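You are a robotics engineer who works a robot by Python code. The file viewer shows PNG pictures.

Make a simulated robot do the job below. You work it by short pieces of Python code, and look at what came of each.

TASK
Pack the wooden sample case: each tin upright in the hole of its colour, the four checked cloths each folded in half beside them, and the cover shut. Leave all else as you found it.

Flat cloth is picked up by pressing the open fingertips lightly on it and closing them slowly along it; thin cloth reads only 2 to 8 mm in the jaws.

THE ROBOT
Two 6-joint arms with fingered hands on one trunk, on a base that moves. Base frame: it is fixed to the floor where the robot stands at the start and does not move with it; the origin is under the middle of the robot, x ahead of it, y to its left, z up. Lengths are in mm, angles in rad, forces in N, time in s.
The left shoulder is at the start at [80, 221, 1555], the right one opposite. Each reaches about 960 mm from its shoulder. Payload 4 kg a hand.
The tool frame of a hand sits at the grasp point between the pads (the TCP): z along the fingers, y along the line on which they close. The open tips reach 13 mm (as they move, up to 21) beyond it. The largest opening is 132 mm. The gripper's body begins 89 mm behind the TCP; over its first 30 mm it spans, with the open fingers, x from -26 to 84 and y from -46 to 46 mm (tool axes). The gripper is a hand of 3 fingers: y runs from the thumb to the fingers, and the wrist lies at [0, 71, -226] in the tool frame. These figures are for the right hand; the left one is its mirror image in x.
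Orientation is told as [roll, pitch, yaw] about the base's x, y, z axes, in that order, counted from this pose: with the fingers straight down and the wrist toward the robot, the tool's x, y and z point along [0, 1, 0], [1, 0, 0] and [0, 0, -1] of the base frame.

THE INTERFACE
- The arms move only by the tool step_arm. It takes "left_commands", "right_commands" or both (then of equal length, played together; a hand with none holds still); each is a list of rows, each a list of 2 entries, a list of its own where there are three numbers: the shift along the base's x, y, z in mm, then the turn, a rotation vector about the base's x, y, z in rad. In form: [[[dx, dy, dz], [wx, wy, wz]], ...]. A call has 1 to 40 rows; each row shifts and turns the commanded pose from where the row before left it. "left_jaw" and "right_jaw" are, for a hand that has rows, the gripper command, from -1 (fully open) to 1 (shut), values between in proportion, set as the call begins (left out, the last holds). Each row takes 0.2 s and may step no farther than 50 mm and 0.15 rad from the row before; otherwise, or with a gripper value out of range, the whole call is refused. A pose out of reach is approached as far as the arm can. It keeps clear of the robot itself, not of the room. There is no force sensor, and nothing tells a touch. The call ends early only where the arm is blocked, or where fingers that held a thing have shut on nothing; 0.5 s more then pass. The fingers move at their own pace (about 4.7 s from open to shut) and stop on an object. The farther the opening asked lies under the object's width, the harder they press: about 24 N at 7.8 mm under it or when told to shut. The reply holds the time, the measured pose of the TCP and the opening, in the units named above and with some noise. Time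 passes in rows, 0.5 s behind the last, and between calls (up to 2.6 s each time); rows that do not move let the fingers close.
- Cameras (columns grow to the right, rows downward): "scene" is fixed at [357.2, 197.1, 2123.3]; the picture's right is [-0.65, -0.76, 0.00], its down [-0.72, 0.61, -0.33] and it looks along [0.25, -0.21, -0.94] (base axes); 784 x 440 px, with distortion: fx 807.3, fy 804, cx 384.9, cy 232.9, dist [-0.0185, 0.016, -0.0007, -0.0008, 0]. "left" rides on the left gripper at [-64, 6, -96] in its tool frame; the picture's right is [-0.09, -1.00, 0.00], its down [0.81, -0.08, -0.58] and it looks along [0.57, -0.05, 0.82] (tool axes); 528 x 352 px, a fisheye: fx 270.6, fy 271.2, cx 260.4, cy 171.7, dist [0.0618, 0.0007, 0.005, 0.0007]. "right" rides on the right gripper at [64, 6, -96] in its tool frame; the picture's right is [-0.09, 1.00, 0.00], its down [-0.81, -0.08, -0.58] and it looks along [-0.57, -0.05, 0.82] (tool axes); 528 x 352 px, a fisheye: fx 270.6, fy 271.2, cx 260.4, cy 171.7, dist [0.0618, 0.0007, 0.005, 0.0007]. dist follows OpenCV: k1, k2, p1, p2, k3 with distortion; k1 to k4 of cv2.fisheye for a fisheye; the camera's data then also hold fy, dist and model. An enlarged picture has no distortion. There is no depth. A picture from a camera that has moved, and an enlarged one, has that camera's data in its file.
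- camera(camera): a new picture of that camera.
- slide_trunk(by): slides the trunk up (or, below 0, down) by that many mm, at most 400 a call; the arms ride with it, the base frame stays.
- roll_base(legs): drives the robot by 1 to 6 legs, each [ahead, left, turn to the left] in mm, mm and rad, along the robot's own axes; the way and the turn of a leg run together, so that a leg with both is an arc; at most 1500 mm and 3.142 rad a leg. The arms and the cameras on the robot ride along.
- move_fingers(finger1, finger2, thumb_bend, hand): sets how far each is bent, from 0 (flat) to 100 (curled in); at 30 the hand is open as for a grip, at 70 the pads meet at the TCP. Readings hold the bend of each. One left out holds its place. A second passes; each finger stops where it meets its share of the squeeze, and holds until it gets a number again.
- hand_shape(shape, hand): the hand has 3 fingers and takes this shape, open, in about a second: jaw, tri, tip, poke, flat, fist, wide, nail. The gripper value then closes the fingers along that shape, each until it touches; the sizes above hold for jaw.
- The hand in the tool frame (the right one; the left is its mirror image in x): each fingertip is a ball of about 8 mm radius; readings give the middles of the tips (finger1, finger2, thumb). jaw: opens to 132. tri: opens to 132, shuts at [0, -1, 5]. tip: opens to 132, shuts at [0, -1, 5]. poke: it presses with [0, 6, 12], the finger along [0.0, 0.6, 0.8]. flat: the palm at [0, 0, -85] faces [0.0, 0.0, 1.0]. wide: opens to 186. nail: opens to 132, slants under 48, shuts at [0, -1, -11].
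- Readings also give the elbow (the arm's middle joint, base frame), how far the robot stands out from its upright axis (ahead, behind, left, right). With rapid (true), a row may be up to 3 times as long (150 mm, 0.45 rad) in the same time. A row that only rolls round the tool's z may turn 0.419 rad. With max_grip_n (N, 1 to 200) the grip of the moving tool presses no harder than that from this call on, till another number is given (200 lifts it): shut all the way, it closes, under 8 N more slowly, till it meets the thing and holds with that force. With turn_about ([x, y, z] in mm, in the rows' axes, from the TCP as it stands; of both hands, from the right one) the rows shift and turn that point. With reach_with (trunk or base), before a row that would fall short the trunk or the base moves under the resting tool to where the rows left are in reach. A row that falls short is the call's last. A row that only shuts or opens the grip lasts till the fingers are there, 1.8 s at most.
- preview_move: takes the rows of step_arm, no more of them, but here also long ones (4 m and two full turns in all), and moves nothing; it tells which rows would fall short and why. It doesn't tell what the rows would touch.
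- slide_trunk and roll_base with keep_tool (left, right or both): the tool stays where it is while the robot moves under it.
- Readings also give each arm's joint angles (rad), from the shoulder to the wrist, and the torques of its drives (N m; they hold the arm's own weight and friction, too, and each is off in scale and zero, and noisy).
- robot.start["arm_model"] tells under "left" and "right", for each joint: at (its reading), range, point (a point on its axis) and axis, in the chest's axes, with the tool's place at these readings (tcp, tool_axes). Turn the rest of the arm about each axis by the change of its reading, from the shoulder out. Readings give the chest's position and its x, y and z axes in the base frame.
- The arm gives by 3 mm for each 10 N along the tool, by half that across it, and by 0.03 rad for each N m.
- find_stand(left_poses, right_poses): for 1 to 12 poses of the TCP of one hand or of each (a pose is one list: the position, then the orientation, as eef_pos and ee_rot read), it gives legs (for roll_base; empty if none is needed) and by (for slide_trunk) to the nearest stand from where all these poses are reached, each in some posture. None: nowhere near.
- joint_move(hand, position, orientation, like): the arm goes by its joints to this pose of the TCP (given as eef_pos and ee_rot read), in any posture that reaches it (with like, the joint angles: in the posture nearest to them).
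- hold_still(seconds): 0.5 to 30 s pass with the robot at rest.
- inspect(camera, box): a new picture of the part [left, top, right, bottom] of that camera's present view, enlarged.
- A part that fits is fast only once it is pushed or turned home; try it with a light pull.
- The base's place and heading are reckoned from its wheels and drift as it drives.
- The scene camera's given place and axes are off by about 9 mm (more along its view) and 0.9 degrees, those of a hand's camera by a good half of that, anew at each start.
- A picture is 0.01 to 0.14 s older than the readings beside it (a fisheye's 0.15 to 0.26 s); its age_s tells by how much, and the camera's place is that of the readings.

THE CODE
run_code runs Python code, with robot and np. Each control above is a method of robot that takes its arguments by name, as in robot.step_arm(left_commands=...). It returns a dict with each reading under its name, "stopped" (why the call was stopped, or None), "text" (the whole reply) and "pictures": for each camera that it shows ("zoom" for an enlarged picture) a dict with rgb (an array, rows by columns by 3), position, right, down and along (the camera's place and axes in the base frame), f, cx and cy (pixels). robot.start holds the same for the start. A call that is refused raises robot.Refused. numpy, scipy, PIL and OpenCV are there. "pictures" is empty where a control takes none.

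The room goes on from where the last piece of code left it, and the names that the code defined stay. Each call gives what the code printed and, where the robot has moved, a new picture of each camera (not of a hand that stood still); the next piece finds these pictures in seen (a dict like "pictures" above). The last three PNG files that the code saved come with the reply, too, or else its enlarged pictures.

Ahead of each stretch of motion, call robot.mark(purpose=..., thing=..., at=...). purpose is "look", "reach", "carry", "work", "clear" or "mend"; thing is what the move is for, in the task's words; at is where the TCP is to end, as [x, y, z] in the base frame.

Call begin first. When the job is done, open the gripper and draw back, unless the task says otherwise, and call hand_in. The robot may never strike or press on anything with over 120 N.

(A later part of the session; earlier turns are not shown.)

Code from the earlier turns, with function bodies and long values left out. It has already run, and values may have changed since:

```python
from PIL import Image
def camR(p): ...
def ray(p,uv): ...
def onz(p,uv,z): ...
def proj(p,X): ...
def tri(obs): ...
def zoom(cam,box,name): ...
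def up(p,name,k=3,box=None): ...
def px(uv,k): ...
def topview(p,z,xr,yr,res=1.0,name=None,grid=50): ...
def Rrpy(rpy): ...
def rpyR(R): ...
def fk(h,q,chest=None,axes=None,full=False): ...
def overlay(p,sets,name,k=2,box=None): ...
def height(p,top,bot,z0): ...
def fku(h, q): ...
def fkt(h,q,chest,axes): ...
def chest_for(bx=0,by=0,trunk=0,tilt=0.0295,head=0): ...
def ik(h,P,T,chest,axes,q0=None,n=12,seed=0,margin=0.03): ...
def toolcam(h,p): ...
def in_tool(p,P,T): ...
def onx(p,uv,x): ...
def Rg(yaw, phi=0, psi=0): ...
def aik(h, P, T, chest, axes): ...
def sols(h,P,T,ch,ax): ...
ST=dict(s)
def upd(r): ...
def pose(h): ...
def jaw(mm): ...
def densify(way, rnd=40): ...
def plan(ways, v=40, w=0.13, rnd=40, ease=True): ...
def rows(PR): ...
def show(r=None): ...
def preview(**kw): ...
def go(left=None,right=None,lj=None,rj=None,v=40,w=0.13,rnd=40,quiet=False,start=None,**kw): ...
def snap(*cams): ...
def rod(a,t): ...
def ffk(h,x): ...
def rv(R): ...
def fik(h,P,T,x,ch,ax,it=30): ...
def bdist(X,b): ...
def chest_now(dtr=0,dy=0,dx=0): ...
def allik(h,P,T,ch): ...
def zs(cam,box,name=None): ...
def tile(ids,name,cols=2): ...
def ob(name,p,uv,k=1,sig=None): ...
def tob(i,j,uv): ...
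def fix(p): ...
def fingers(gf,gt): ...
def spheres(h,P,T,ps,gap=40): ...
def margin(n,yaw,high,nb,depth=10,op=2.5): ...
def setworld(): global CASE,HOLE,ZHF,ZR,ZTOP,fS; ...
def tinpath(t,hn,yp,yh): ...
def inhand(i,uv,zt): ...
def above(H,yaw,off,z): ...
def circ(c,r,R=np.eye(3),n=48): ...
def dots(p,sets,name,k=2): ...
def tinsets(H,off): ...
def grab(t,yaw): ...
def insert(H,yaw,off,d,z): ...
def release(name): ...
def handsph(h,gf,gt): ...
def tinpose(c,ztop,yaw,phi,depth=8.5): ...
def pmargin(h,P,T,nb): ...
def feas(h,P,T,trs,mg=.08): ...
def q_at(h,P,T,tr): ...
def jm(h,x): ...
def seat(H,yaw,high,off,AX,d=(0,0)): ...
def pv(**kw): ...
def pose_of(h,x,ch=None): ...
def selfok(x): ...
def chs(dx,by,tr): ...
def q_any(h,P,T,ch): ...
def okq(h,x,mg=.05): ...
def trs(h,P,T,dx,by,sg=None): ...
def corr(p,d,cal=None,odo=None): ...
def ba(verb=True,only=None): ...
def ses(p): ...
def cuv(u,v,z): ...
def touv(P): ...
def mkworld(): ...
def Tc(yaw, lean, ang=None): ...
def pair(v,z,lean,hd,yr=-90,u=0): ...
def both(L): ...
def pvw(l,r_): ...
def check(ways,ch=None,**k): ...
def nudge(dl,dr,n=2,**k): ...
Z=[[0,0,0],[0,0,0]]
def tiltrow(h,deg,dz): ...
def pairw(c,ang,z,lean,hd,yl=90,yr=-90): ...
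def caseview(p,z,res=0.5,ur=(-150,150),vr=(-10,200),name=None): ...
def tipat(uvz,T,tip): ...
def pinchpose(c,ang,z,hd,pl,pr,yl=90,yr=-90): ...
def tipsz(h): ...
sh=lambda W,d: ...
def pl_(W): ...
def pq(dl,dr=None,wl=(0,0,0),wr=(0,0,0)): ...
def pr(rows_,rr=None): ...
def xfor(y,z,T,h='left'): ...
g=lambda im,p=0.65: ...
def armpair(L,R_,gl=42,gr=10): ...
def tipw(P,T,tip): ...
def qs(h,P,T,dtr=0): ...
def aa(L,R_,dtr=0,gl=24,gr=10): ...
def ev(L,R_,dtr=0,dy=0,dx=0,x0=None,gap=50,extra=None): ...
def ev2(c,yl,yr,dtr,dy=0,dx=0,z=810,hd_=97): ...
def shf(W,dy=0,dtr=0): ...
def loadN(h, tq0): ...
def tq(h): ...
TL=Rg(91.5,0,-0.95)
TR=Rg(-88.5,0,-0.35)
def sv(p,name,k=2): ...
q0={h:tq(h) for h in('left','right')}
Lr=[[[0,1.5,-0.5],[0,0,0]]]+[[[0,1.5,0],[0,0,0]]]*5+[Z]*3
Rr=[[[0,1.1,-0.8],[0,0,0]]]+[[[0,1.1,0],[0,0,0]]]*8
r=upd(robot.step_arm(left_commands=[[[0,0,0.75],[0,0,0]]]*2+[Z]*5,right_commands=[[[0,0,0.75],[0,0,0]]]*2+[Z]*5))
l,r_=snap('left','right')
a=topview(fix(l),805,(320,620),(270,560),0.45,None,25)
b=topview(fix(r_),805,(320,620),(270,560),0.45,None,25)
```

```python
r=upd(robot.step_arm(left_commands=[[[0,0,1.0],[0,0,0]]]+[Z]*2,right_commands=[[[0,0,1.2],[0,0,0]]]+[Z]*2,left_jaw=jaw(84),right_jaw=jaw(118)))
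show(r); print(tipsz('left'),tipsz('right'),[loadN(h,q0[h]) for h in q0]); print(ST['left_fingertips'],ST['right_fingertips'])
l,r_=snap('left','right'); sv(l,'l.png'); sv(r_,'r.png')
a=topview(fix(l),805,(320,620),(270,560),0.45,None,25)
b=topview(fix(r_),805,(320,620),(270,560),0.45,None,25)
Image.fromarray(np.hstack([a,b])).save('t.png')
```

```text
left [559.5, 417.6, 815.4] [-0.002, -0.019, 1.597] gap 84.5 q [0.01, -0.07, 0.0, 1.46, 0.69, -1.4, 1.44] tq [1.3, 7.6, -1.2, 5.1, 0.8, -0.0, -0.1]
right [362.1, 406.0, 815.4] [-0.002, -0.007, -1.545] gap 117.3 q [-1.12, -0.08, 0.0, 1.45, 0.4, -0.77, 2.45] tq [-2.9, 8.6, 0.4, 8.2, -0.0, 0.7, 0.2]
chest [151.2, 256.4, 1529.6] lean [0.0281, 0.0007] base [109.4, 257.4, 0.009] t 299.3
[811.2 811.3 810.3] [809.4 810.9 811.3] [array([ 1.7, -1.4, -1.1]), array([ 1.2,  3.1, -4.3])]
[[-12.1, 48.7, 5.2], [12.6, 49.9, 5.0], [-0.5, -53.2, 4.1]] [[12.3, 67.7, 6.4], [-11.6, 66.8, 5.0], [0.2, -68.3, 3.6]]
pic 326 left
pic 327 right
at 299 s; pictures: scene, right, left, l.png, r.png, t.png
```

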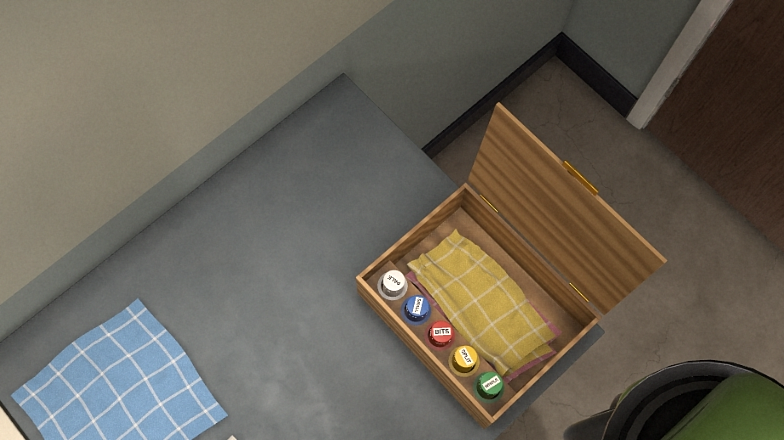

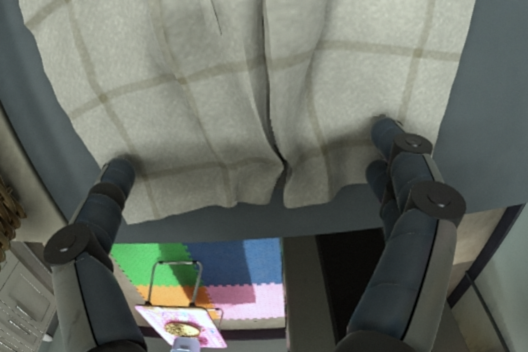

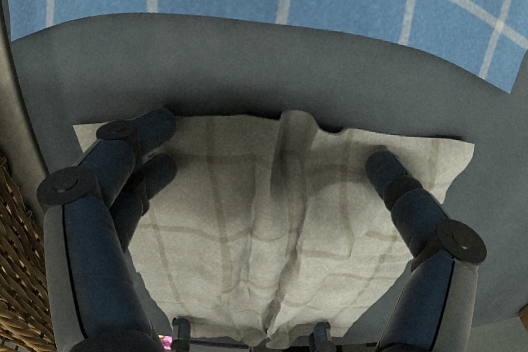

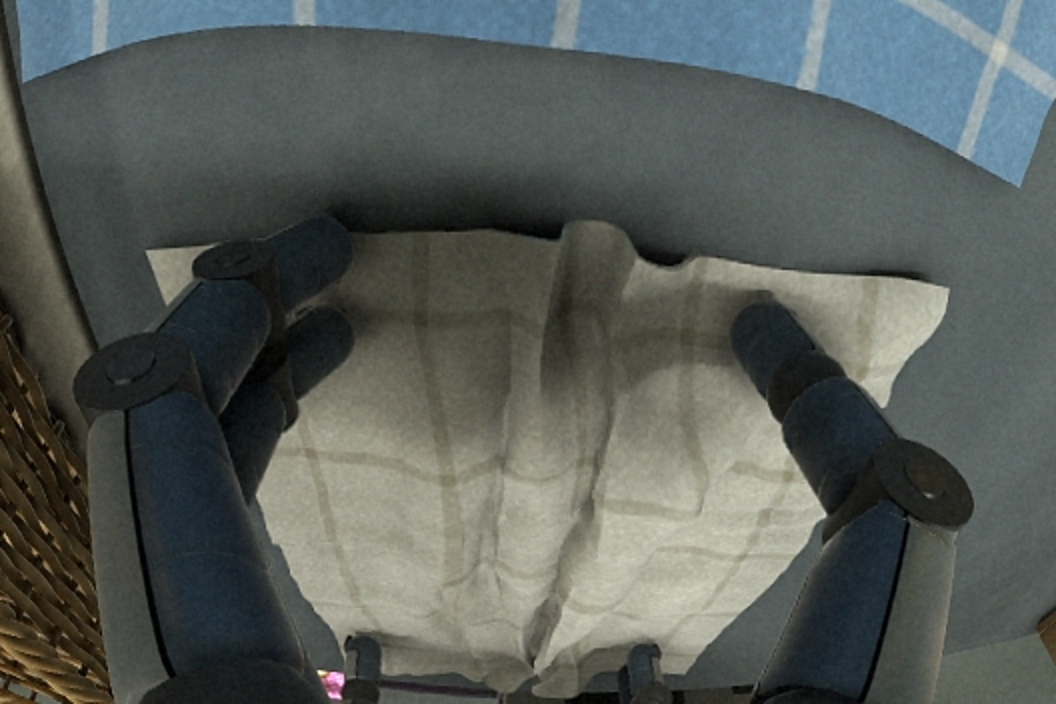

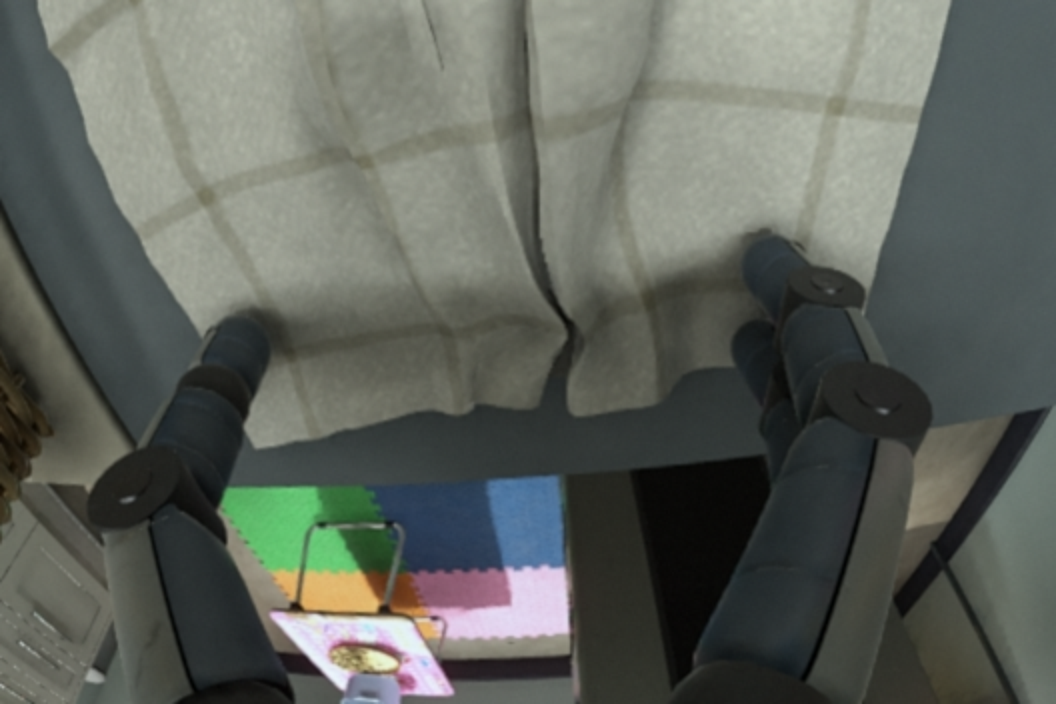

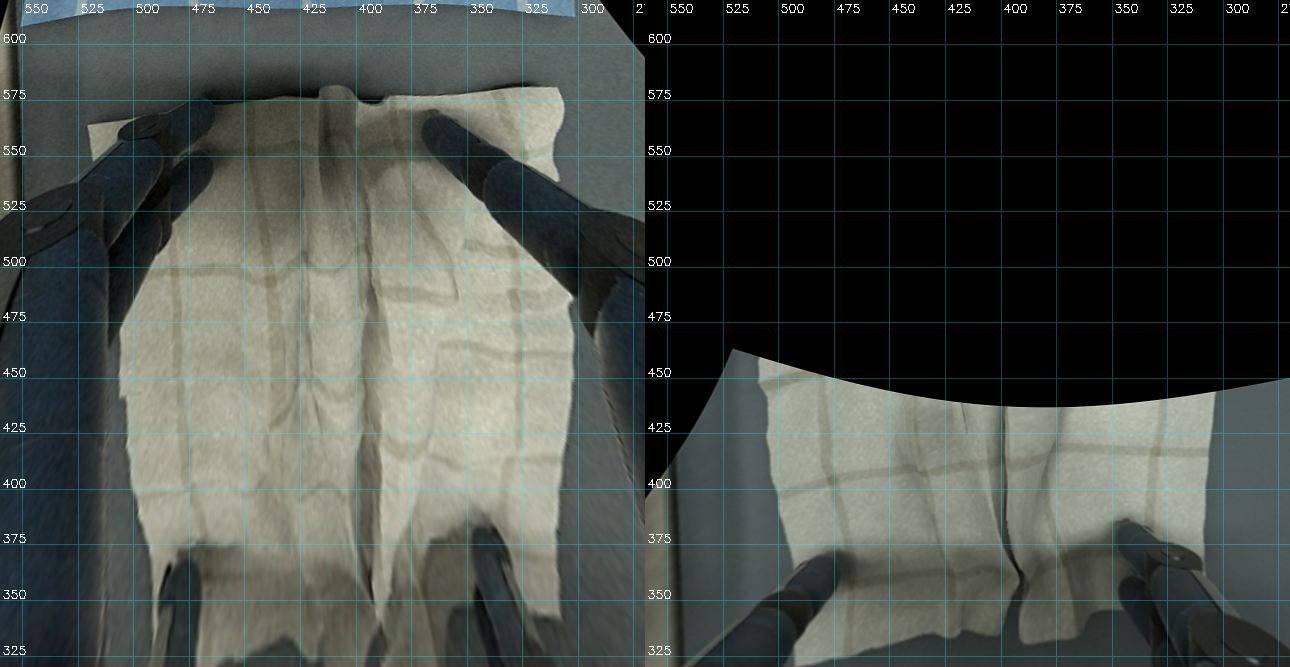

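```python
robot.mark(purpose='mend',thing='white cloth',at=[558,406,814])
PL,_=pose('left'); PR,_=pose('right')
go(left=[(PL+[0,0,10],TL),(np.array([558,412,836.]),TL)],right=[(PR+[0,0,10],TR),(np.array([363,398,838.]),TR)],v=10,rnd=5,quiet=True)
Lr=[[[0,-0.5,0],[0,0,0]]]*12; Rr=[[[0,-1.0,0],[0,0,0]]]*12
r=upd(robot.step_arm(left_commands=Lr,right_commands=Rr,left_jaw=jaw(43),right_jaw=jaw(39))); show(r)
go(left=[(np.array([558,406,821.]),TL)],right=[(np.array([363,386,821.]),TR)],lj=48,rj=44,v=6)
q0={h:tq(h) for h in('left','right')}
dl=813.2-pose('left')[0][2]; dr=812.8-pose('right')[0][2]
r=upd(robot.step_arm(left_commands=[[[0,0,dl/2],[0,0,0]]]*2,right_commands=[[[0,0,dr/2],[0,0,0]]]*2))
show(r); print(tipsz('left'),tipsz('right'),[loadN(h,q0[h]) for h in q0]);print(ST['left_fingertips'],ST['right_fingertips'])
l,r_=snap('left','right'); sv(l,'l.png'); sv(r_,'r.png')
def tv2(name='t.png',z=805,xr=(320,620),yr=(270,560)):
    a=topview(fix(l),z,xr,yr,0.45,None,25); b=topview(fix(r_),z,xr,yr,0.45,None,25)
    Image.fromarray(np.hstack([a,b])).save(name)
tv2()
```

```text
left [558.2, 406.6, 836.0] [-0.002, -0.019, 1.597] gap 42.4 q [-0.02, -0.09, 0.0, 1.54, 0.69, -1.43, 1.51] tq [0.8, 7.6, -1.7, 5.5, 0.8, -0.0, -0.0]
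right [363.0, 386.0, 837.7] [-0.002, -0.007, -1.545] gap 38.7 q [-1.09, -0.15, 0.0, 1.58, 0.4, -0.84, 2.45] tq [-3.4, 8.5, -0.1, 6.6, -0.0, 0.7, 0.1]
chest [151.2, 256.2, 1529.6] lean [0.028, 0.0006] base [109.4, 257.4, 0.009] t 305.1
left [557.5, 405.5, 821.2] [0.005, -0.012, 1.597] gap 47.3 q [-0.02, -0.08, 0.0, 1.48, 0.7, -1.4, 1.48] tq [0.8, 8.8, -1.6, 5.3, 0.8, -0.0, -0.1]
right [363.3, 385.3, 821.2] [0.009, -0.004, -1.545] gap 43.9 q [-1.09, -0.14, 0.0, 1.53, 0.41, -0.79, 2.42] tq [-2.8, 8.3, -0.4, 8.3, -0.0, 0.9, 0.0]
chest [151.1, 256.1, 1529.6] lean [0.028, 0.0005] base [109.4, 257.4, 0.009] t 306.4
 err left [-0.5 -0.5  0.2] [-0.005, 0.005, 0.0] rows 4
 err right [ 0.3 -0.7  0.2] [0.002, -0.009, -0.0] rows 4
left [558.0, 405.0, 814.9] [0.005, -0.01, 1.595] gap 47.5 q [-0.02, -0.07, 0.0, 1.45, 0.7, -1.39, 1.46] tq [1.0, 8.0, -1.6, 3.7, 0.8, 0.1, -0.1]
right [363.5, 386.5, 815.0] [0.01, -0.004, -1.543] gap 44.5 q [-1.09, -0.13, 0.0, 1.5, 0.42, -0.77, 2.41] tq [-3.8, 7.2, 0.2, 5.1, 0.2, 0.5, 0.1]
chest [150.7, 255.9, 1529.9] lean [0.0277, 0.0004] base [109.4, 257.4, 0.009] t 307.2
[810.4 810.6 810.9] [810.5 809.7 810.4] [array([-1.2,  0.2,  5.2]), array([ 0.7, -5.2, 11.4])]
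[[-11.8, 32.2, 4.8], [11.8, 31.3, 4.7], [-0.3, -32.1, 3.7]] [[11.8, 30.1, 4.7], [-12.2, 30.0, 5.3], [0.0, -31.2, 4.5]]
pic 328 left
pic 329 right
at 307 s; pictures: scene, right, left, l.png, r.png, t.png
```

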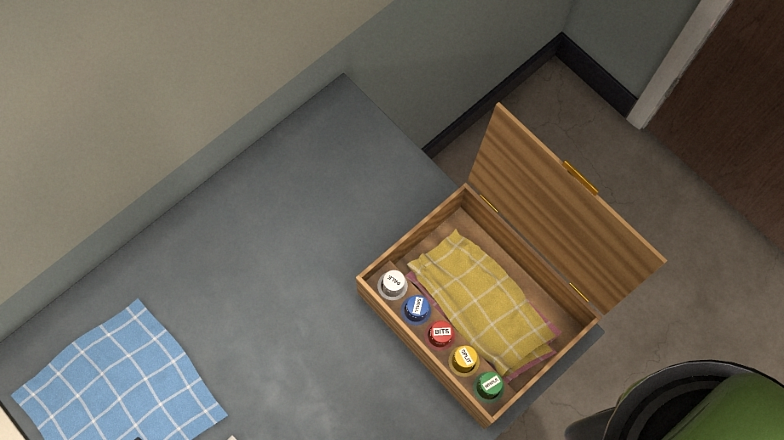

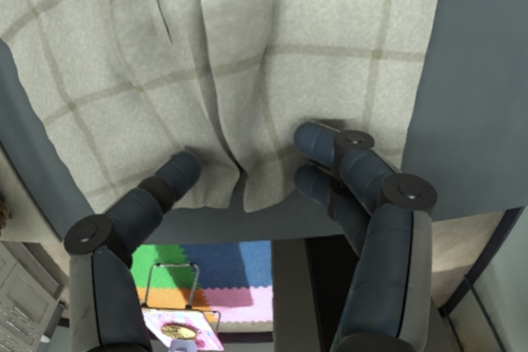

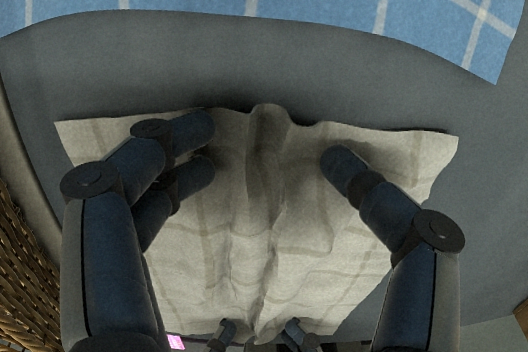

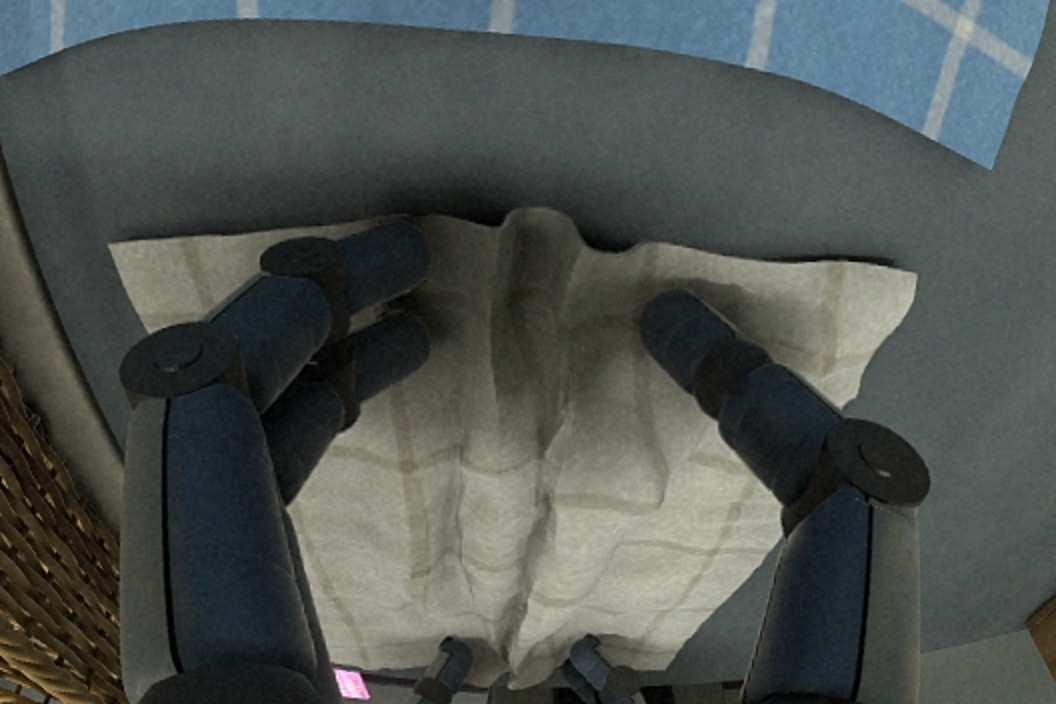

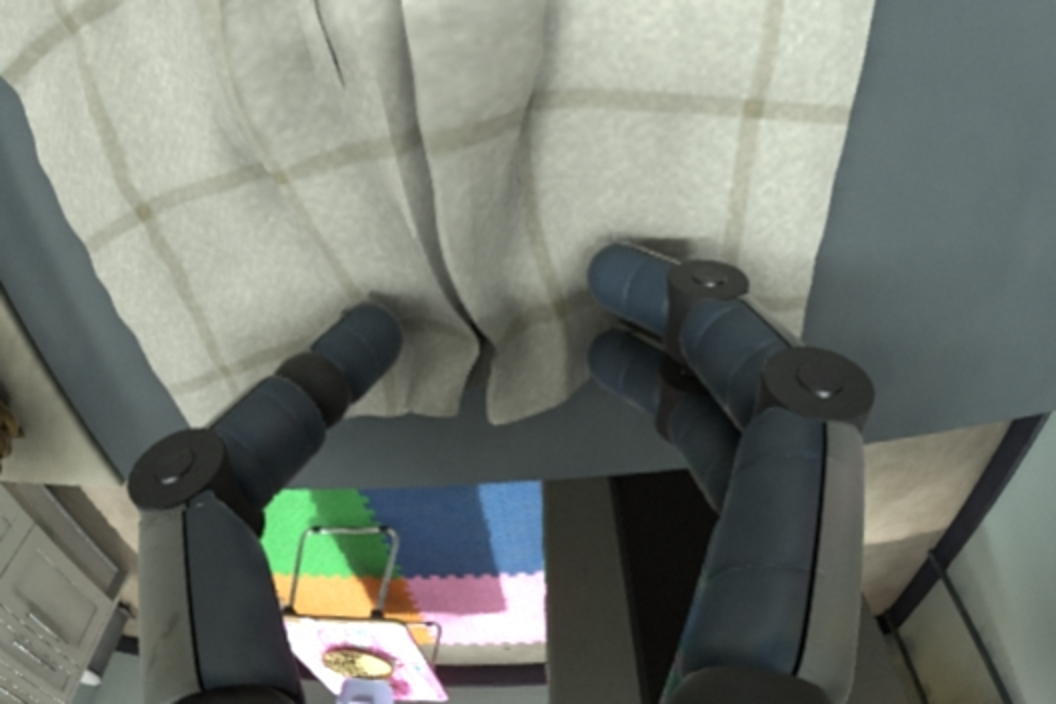

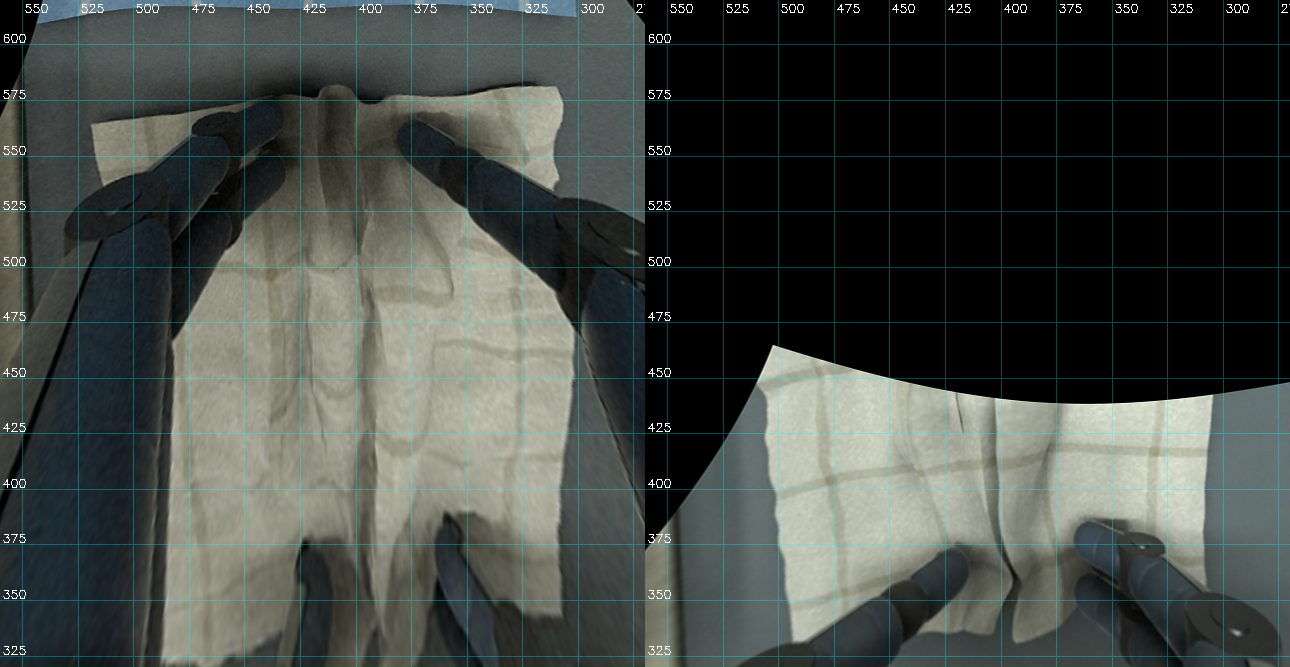

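```python
r=upd(robot.step_arm(left_commands=[Z]*3,right_commands=[Z]*3,left_jaw=jaw(88),right_jaw=jaw(106)))
def rep():
    global l,r_
    show(r); print(tipsz('left'),tipsz('right'),[loadN(h,q0[h]) for h in q0]);print(ST['left_fingertips'],ST['right_fingertips'],ST['left_bend'],ST['right_bend'])
    l,r_=snap('left','right'); sv(l,'l.png'); sv(r_,'r.png'); tv2()
rep()
```

```text
left [557.9, 406.2, 814.4] [0.004, -0.014, 1.597] gap 47.1 q [-0.02, -0.07, 0.0, 1.45, 0.7, -1.39, 1.47] tq [0.0, 6.3, -1.3, 4.0, 1.2, -0.1, -0.1]
right [363.1, 385.6, 814.7] [0.01, -0.004, -1.545] gap 91.1 q [-1.09, -0.13, 0.0, 1.5, 0.42, -0.77, 2.41] tq [-3.1, 7.4, 0.2, 5.9, 0.2, 0.9, -0.1]
chest [150.5, 256.0, 1529.7] lean [0.0275, 0.0005] base [109.4, 257.4, 0.009] t 309.5
[809.5 810.1 810. ] [808.8 809.8 809.5] [array([1.8, 2.1, 2.7]), array([-0.4, -3.5,  8.7])]
[[-11.8, 35.0, 5.3], [12.0, 26.5, 4.7], [0.0, -33.0, 3.9]] [[12.4, 53.6, 6.2], [-12.2, 55.3, 5.0], [0.1, -50.3, 5.0]] [54.0, 59.0, 55.0] [42.0, 41.0, 44.0]
pic 330 left
pic 331 right
at 309 s; pictures: scene, right, l.png, r.png, t.png
```

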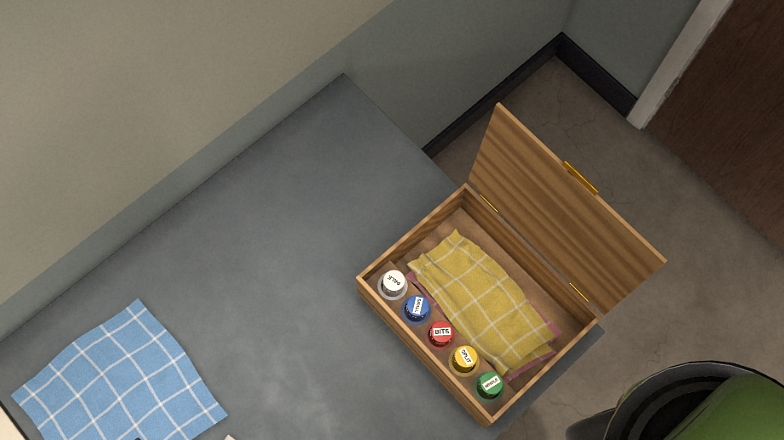

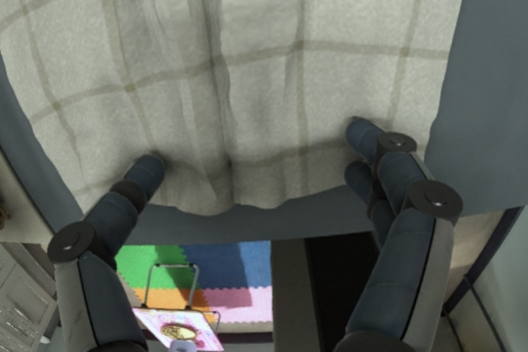

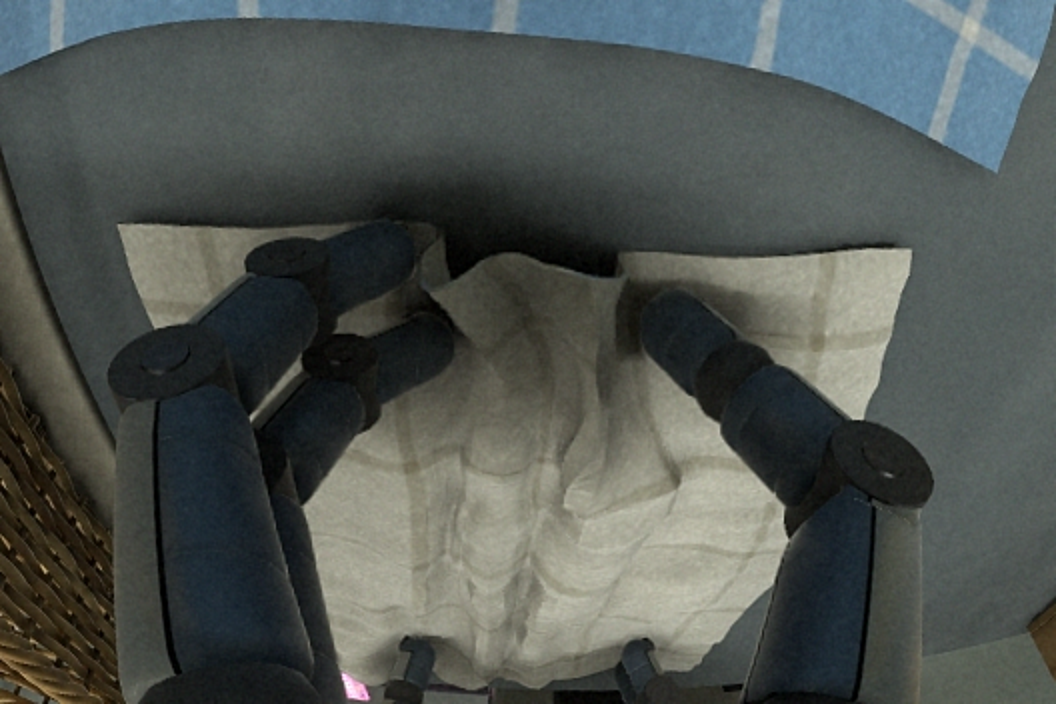

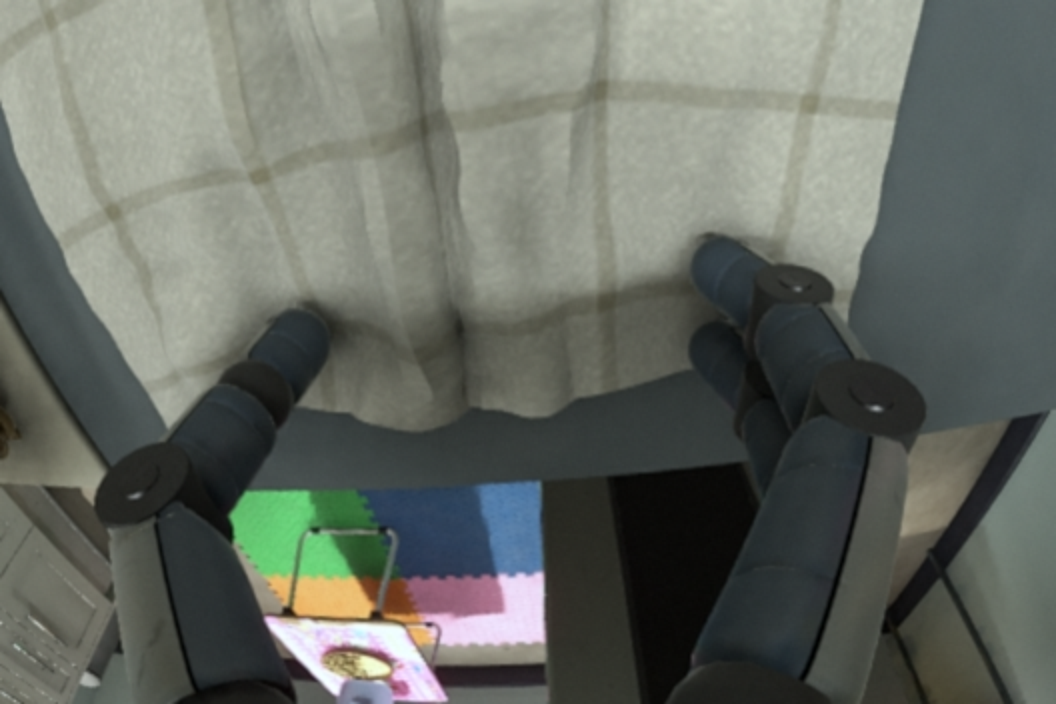

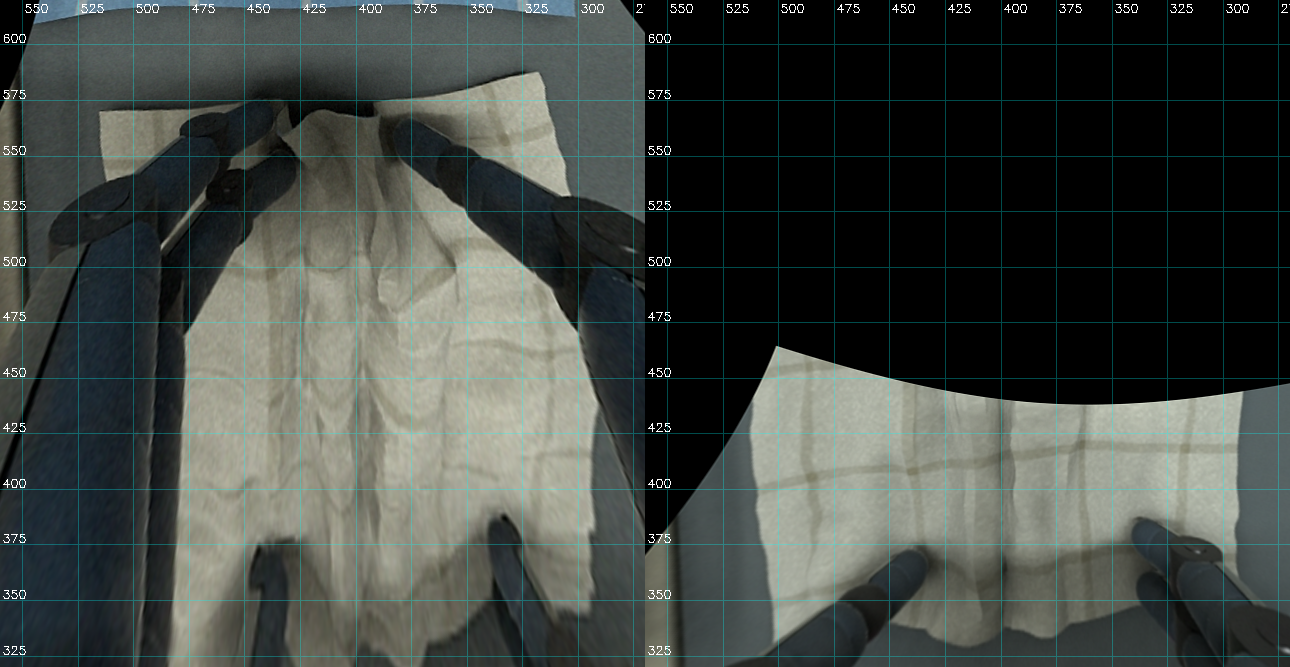

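```python
zl=zs('left',[190,90,350,250],'l2.png')
zr=zs('right',[140,100,380,260],'r2.png')
```

```text
zoom 332 left [190, 90, 350, 250] (528, 528, 3) 847.0
zoom 333 right [140, 100, 380, 260] (528, 528, 3) 546.1
at 309 s; pictures: l2.png, r2.png
```

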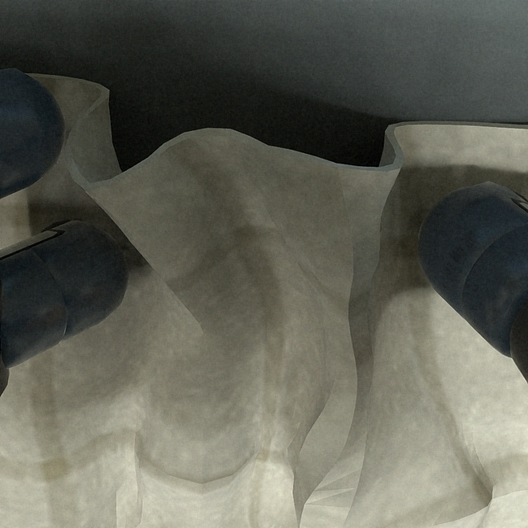

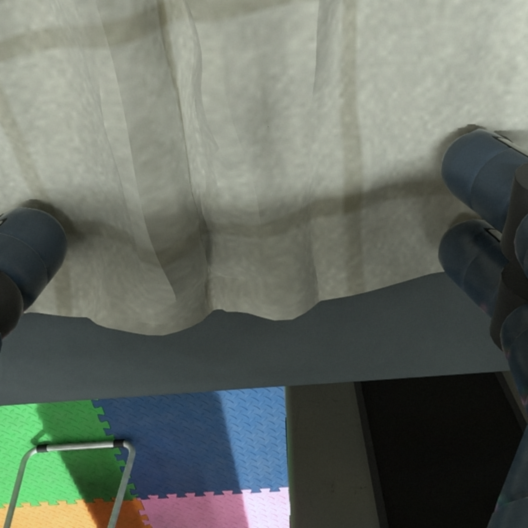

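```python
robot.mark(purpose='work',thing='white cloth',at=[558,406,814])
r=upd(robot.move_fingers(finger1=33,finger2=33,thumb_bend=33,hand='right')); show(r); print(ST['right_fingertips'])
r=upd(robot.step_arm(left_commands=[[[0,0,-0.7],[0,0,0]]]+[Z]*10,left_jaw=1))
rep()
zl=zs('left',[190,90,350,250],'l2.png')
```

```text
left [557.8, 406.6, 814.3] [0.004, -0.016, 1.597] gap 47.3 q [-0.02, -0.07, 0.0, 1.46, 0.7, -1.39, 1.47] tq [0.2, 7.0, -1.2, 3.8, 1.1, -0.2, -0.2]
right [363.3, 387.2, 814.3] [0.01, -0.005, -1.546] gap 124.2 q [-1.09, -0.13, 0.0, 1.5, 0.41, -0.77, 2.42] tq [-0.6, 5.0, 0.4, 6.0, -0.2, 0.4, 0.0]
chest [150.7, 256.7, 1529.6] lean [0.0277, 0.0009] base [109.4, 257.4, 0.009] t 310.6
[[12.6, 68.6, 5.6], [-11.5, 66.8, 6.5], [-0.7, -69.4, 3.1]]
left [557.5, 406.3, 813.6] [0.007, -0.012, 1.597] gap 9.8 q [-0.01, -0.07, 0.0, 1.45, 0.7, -1.39, 1.46] tq [1.1, 7.6, -1.8, 3.7, 0.7, 0.2, -0.1]
right [363.3, 386.9, 814.3] [0.01, -0.005, -1.545] gap 124.3 q [-1.09, -0.13, 0.0, 1.5, 0.42, -0.77, 2.42] tq [-1.6, 6.0, 0.8, 6.2, -0.2, 0.2, 0.1]
chest [150.6, 256.4, 1529.7] lean [0.0276, 0.0008] base [109.4, 257.4, 0.009] t 313.1
[811.2 811.  814.4] [809.2 808.  810.2] [array([-1. , -0.2,  5.4]), array([-1.5,  2.1,  4.1])]
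[[-11.7, 6.2, 2.4], [12.8, 5.3, 2.8], [0.2, -7.0, -0.9]] [[12.6, 68.6, 5.6], [-11.5, 66.8, 6.5], [0.7, -69.9, 3.8]] [72.0, 72.0, 67.0] [33.0, 35.0, 34.0]
pic 334 left
pic 335 right
zoom 336 left [190, 90, 350, 250] (528, 528, 3) 847.0
at 313 s; pictures: scene, right, left, r.png, t.png, l2.png
```

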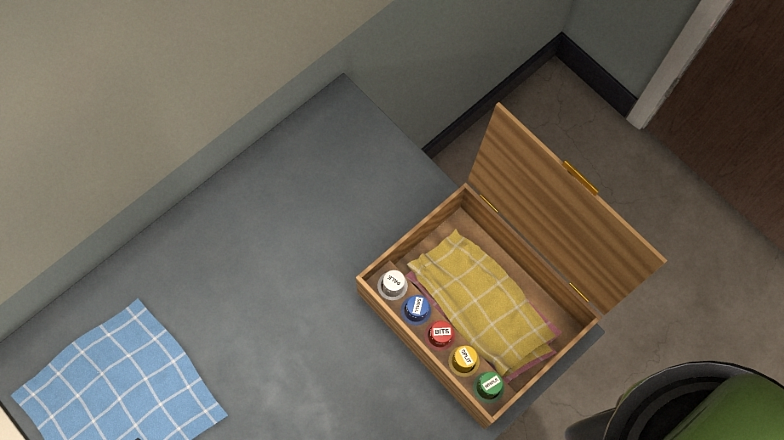

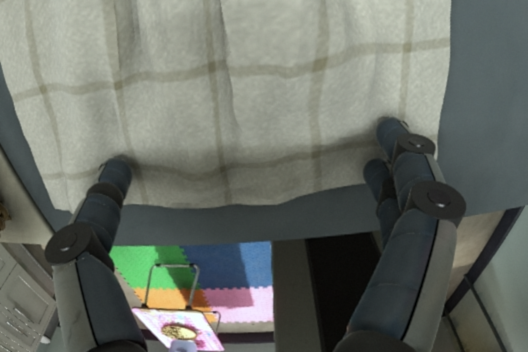

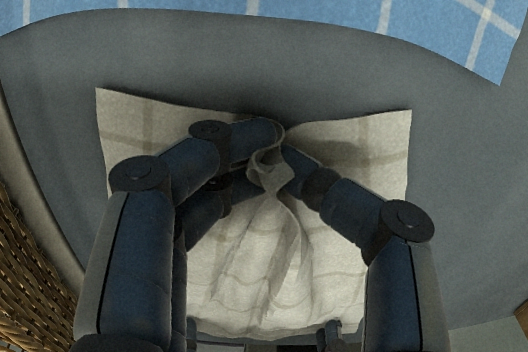

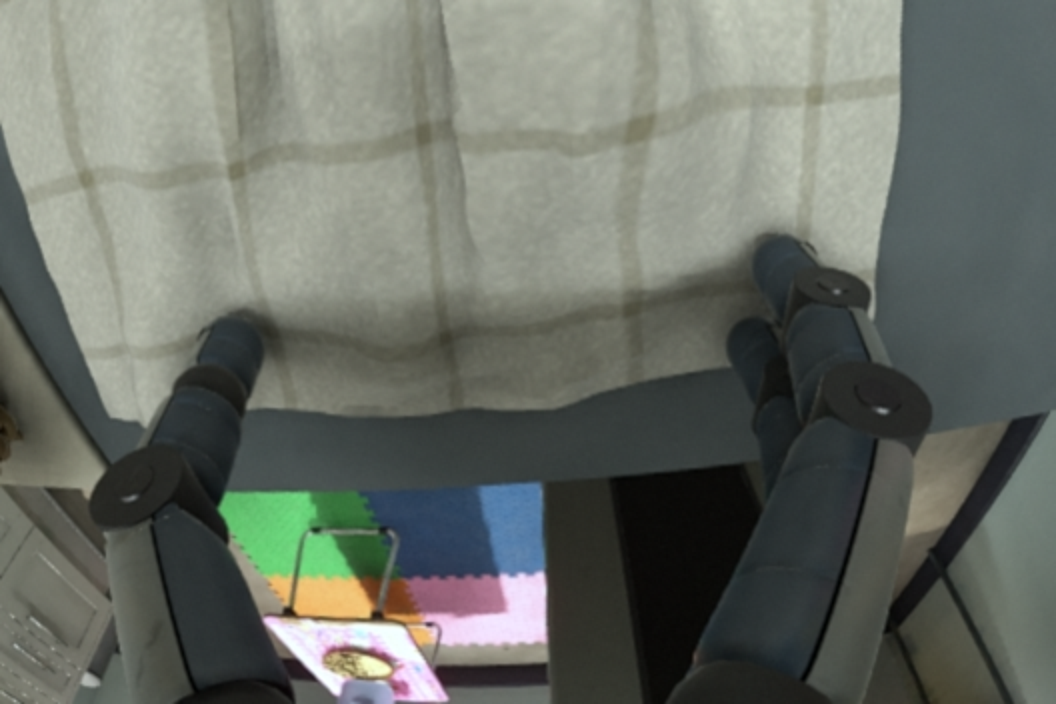

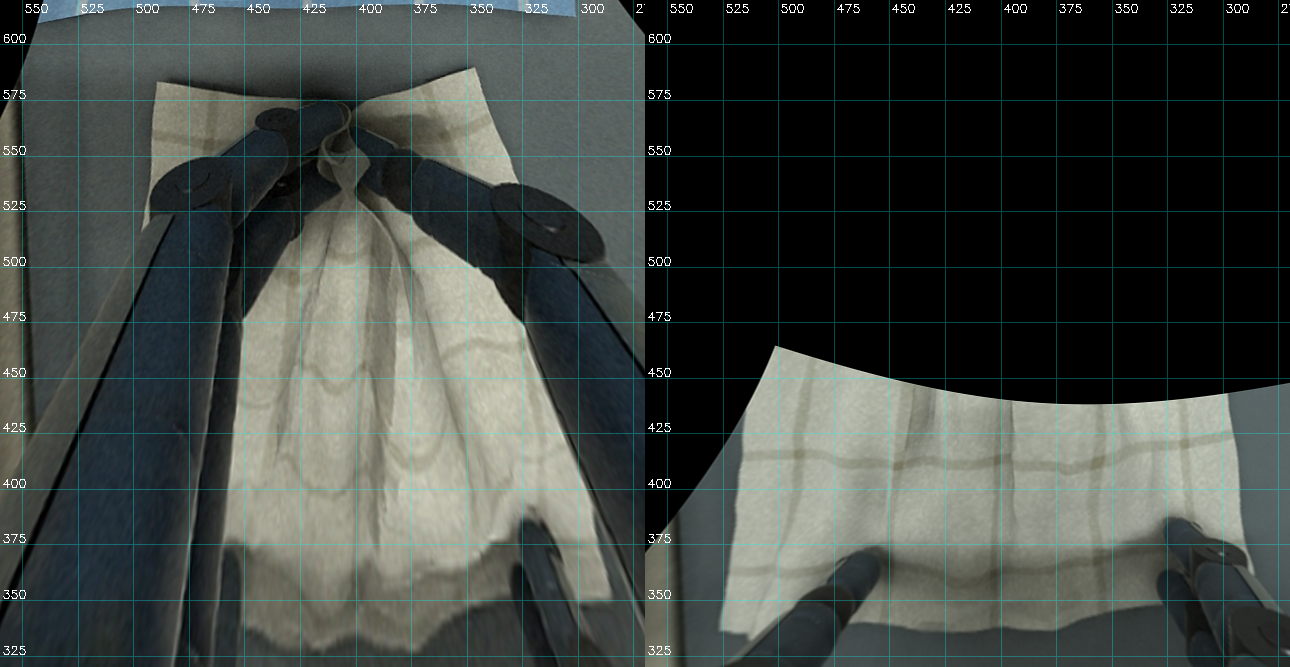

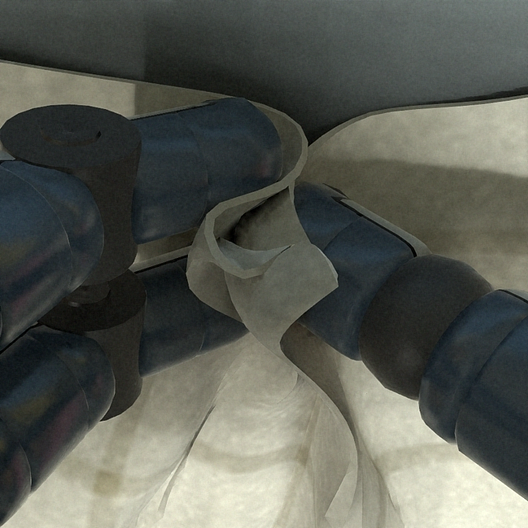

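```python
robot.mark(purpose='work',thing='white cloth',at=[365,389,814])
PR,_=pose('right')
go(right=[(np.array([364,388,823.]),TR)],v=5,quiet=True)
r=upd(robot.step_arm(right_commands=[[[0.2,0.2,0],[0,0,0]]]*7,right_jaw=jaw(80))); show(r)
go(right=[(np.array([365,389,820.]),TR)],rj=85,v=2,quiet=True); show(ST)
q0['right']=tq('right')
dr=812.6-pose('right')[0][2]
r=upd(robot.step_arm(right_commands=[[[0,0,dr/2],[0,0,0]]]*2))
rep()
```

```text
left [557.5, 406.2, 813.6] [0.007, -0.012, 1.597] gap 9.8 q [-0.01, -0.07, 0.0, 1.45, 0.7, -1.39, 1.46] tq [1.2, 7.7, -2.2, 4.4, 0.7, -0.0, -0.1]
right [364.9, 388.1, 821.3] [-0.003, -0.003, -1.545] gap 81.2 q [-1.08, -0.13, 0.0, 1.52, 0.43, -0.8, 2.41] tq [-2.0, 9.2, 0.0, 6.4, 0.0, 0.7, 0.2]
chest [150.7, 256.1, 1529.7] lean [0.0277, 0.0006] base [109.4, 257.4, 0.009] t 317.1
left [557.5, 406.2, 813.6] [0.007, -0.012, 1.597] gap 9.8 q [-0.01, -0.07, 0.0, 1.45, 0.7, -1.39, 1.46] tq [0.7, 7.9, -1.7, 4.6, 0.8, 0.0, -0.2]
right [364.9, 389.2, 820.3] [-0.003, -0.003, -1.545] gap 86.3 q [-1.08, -0.12, 0.0, 1.51, 0.43, -0.8, 2.41] tq [-2.9, 8.4, 0.4, 6.9, -0.2, 0.8, 0.1]
chest [150.7, 256.1, 1529.7] lean [0.0277, 0.0006] base [109.4, 257.4, 0.009] t 317.9
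left [557.4, 406.2, 813.5] [0.005, -0.012, 1.597] gap 9.8 q [-0.01, -0.07, 0.0, 1.45, 0.7, -1.39, 1.46] tq [0.9, 8.2, -1.4, 4.2, 0.7, 0.0, -0.1]
right [365.1, 389.8, 814.7] [-0.003, -0.007, -1.545] gap 86.2 q [-1.08, -0.12, 0.0, 1.48, 0.43, -0.78, 2.41] tq [-1.7, 7.6, 0.4, 4.1, -0.6, 0.7, -0.1]
chest [150.4, 256.2, 1529.8] lean [0.0275, 0.0006] base [109.4, 257.4, 0.009] t 318.9
[811.1 810.8 814.3] [809.4 809.8 811.2] [array([-0.9,  0.2,  3.7]), array([-3.6, -2.4,  9.8])]
[[-11.7, 6.2, 2.4], [12.8, 5.3, 2.8], [0.2, -7.0, -0.9]] [[12.4, 51.1, 5.6], [-12.6, 49.4, 5.3], [-0.2, -52.4, 3.1]] [72.0, 72.0, 67.0] [44.0, 44.0, 44.0]
pic 337 left
pic 338 right
at 319 s; pictures: scene, right, l.png, r.png, t.png
```

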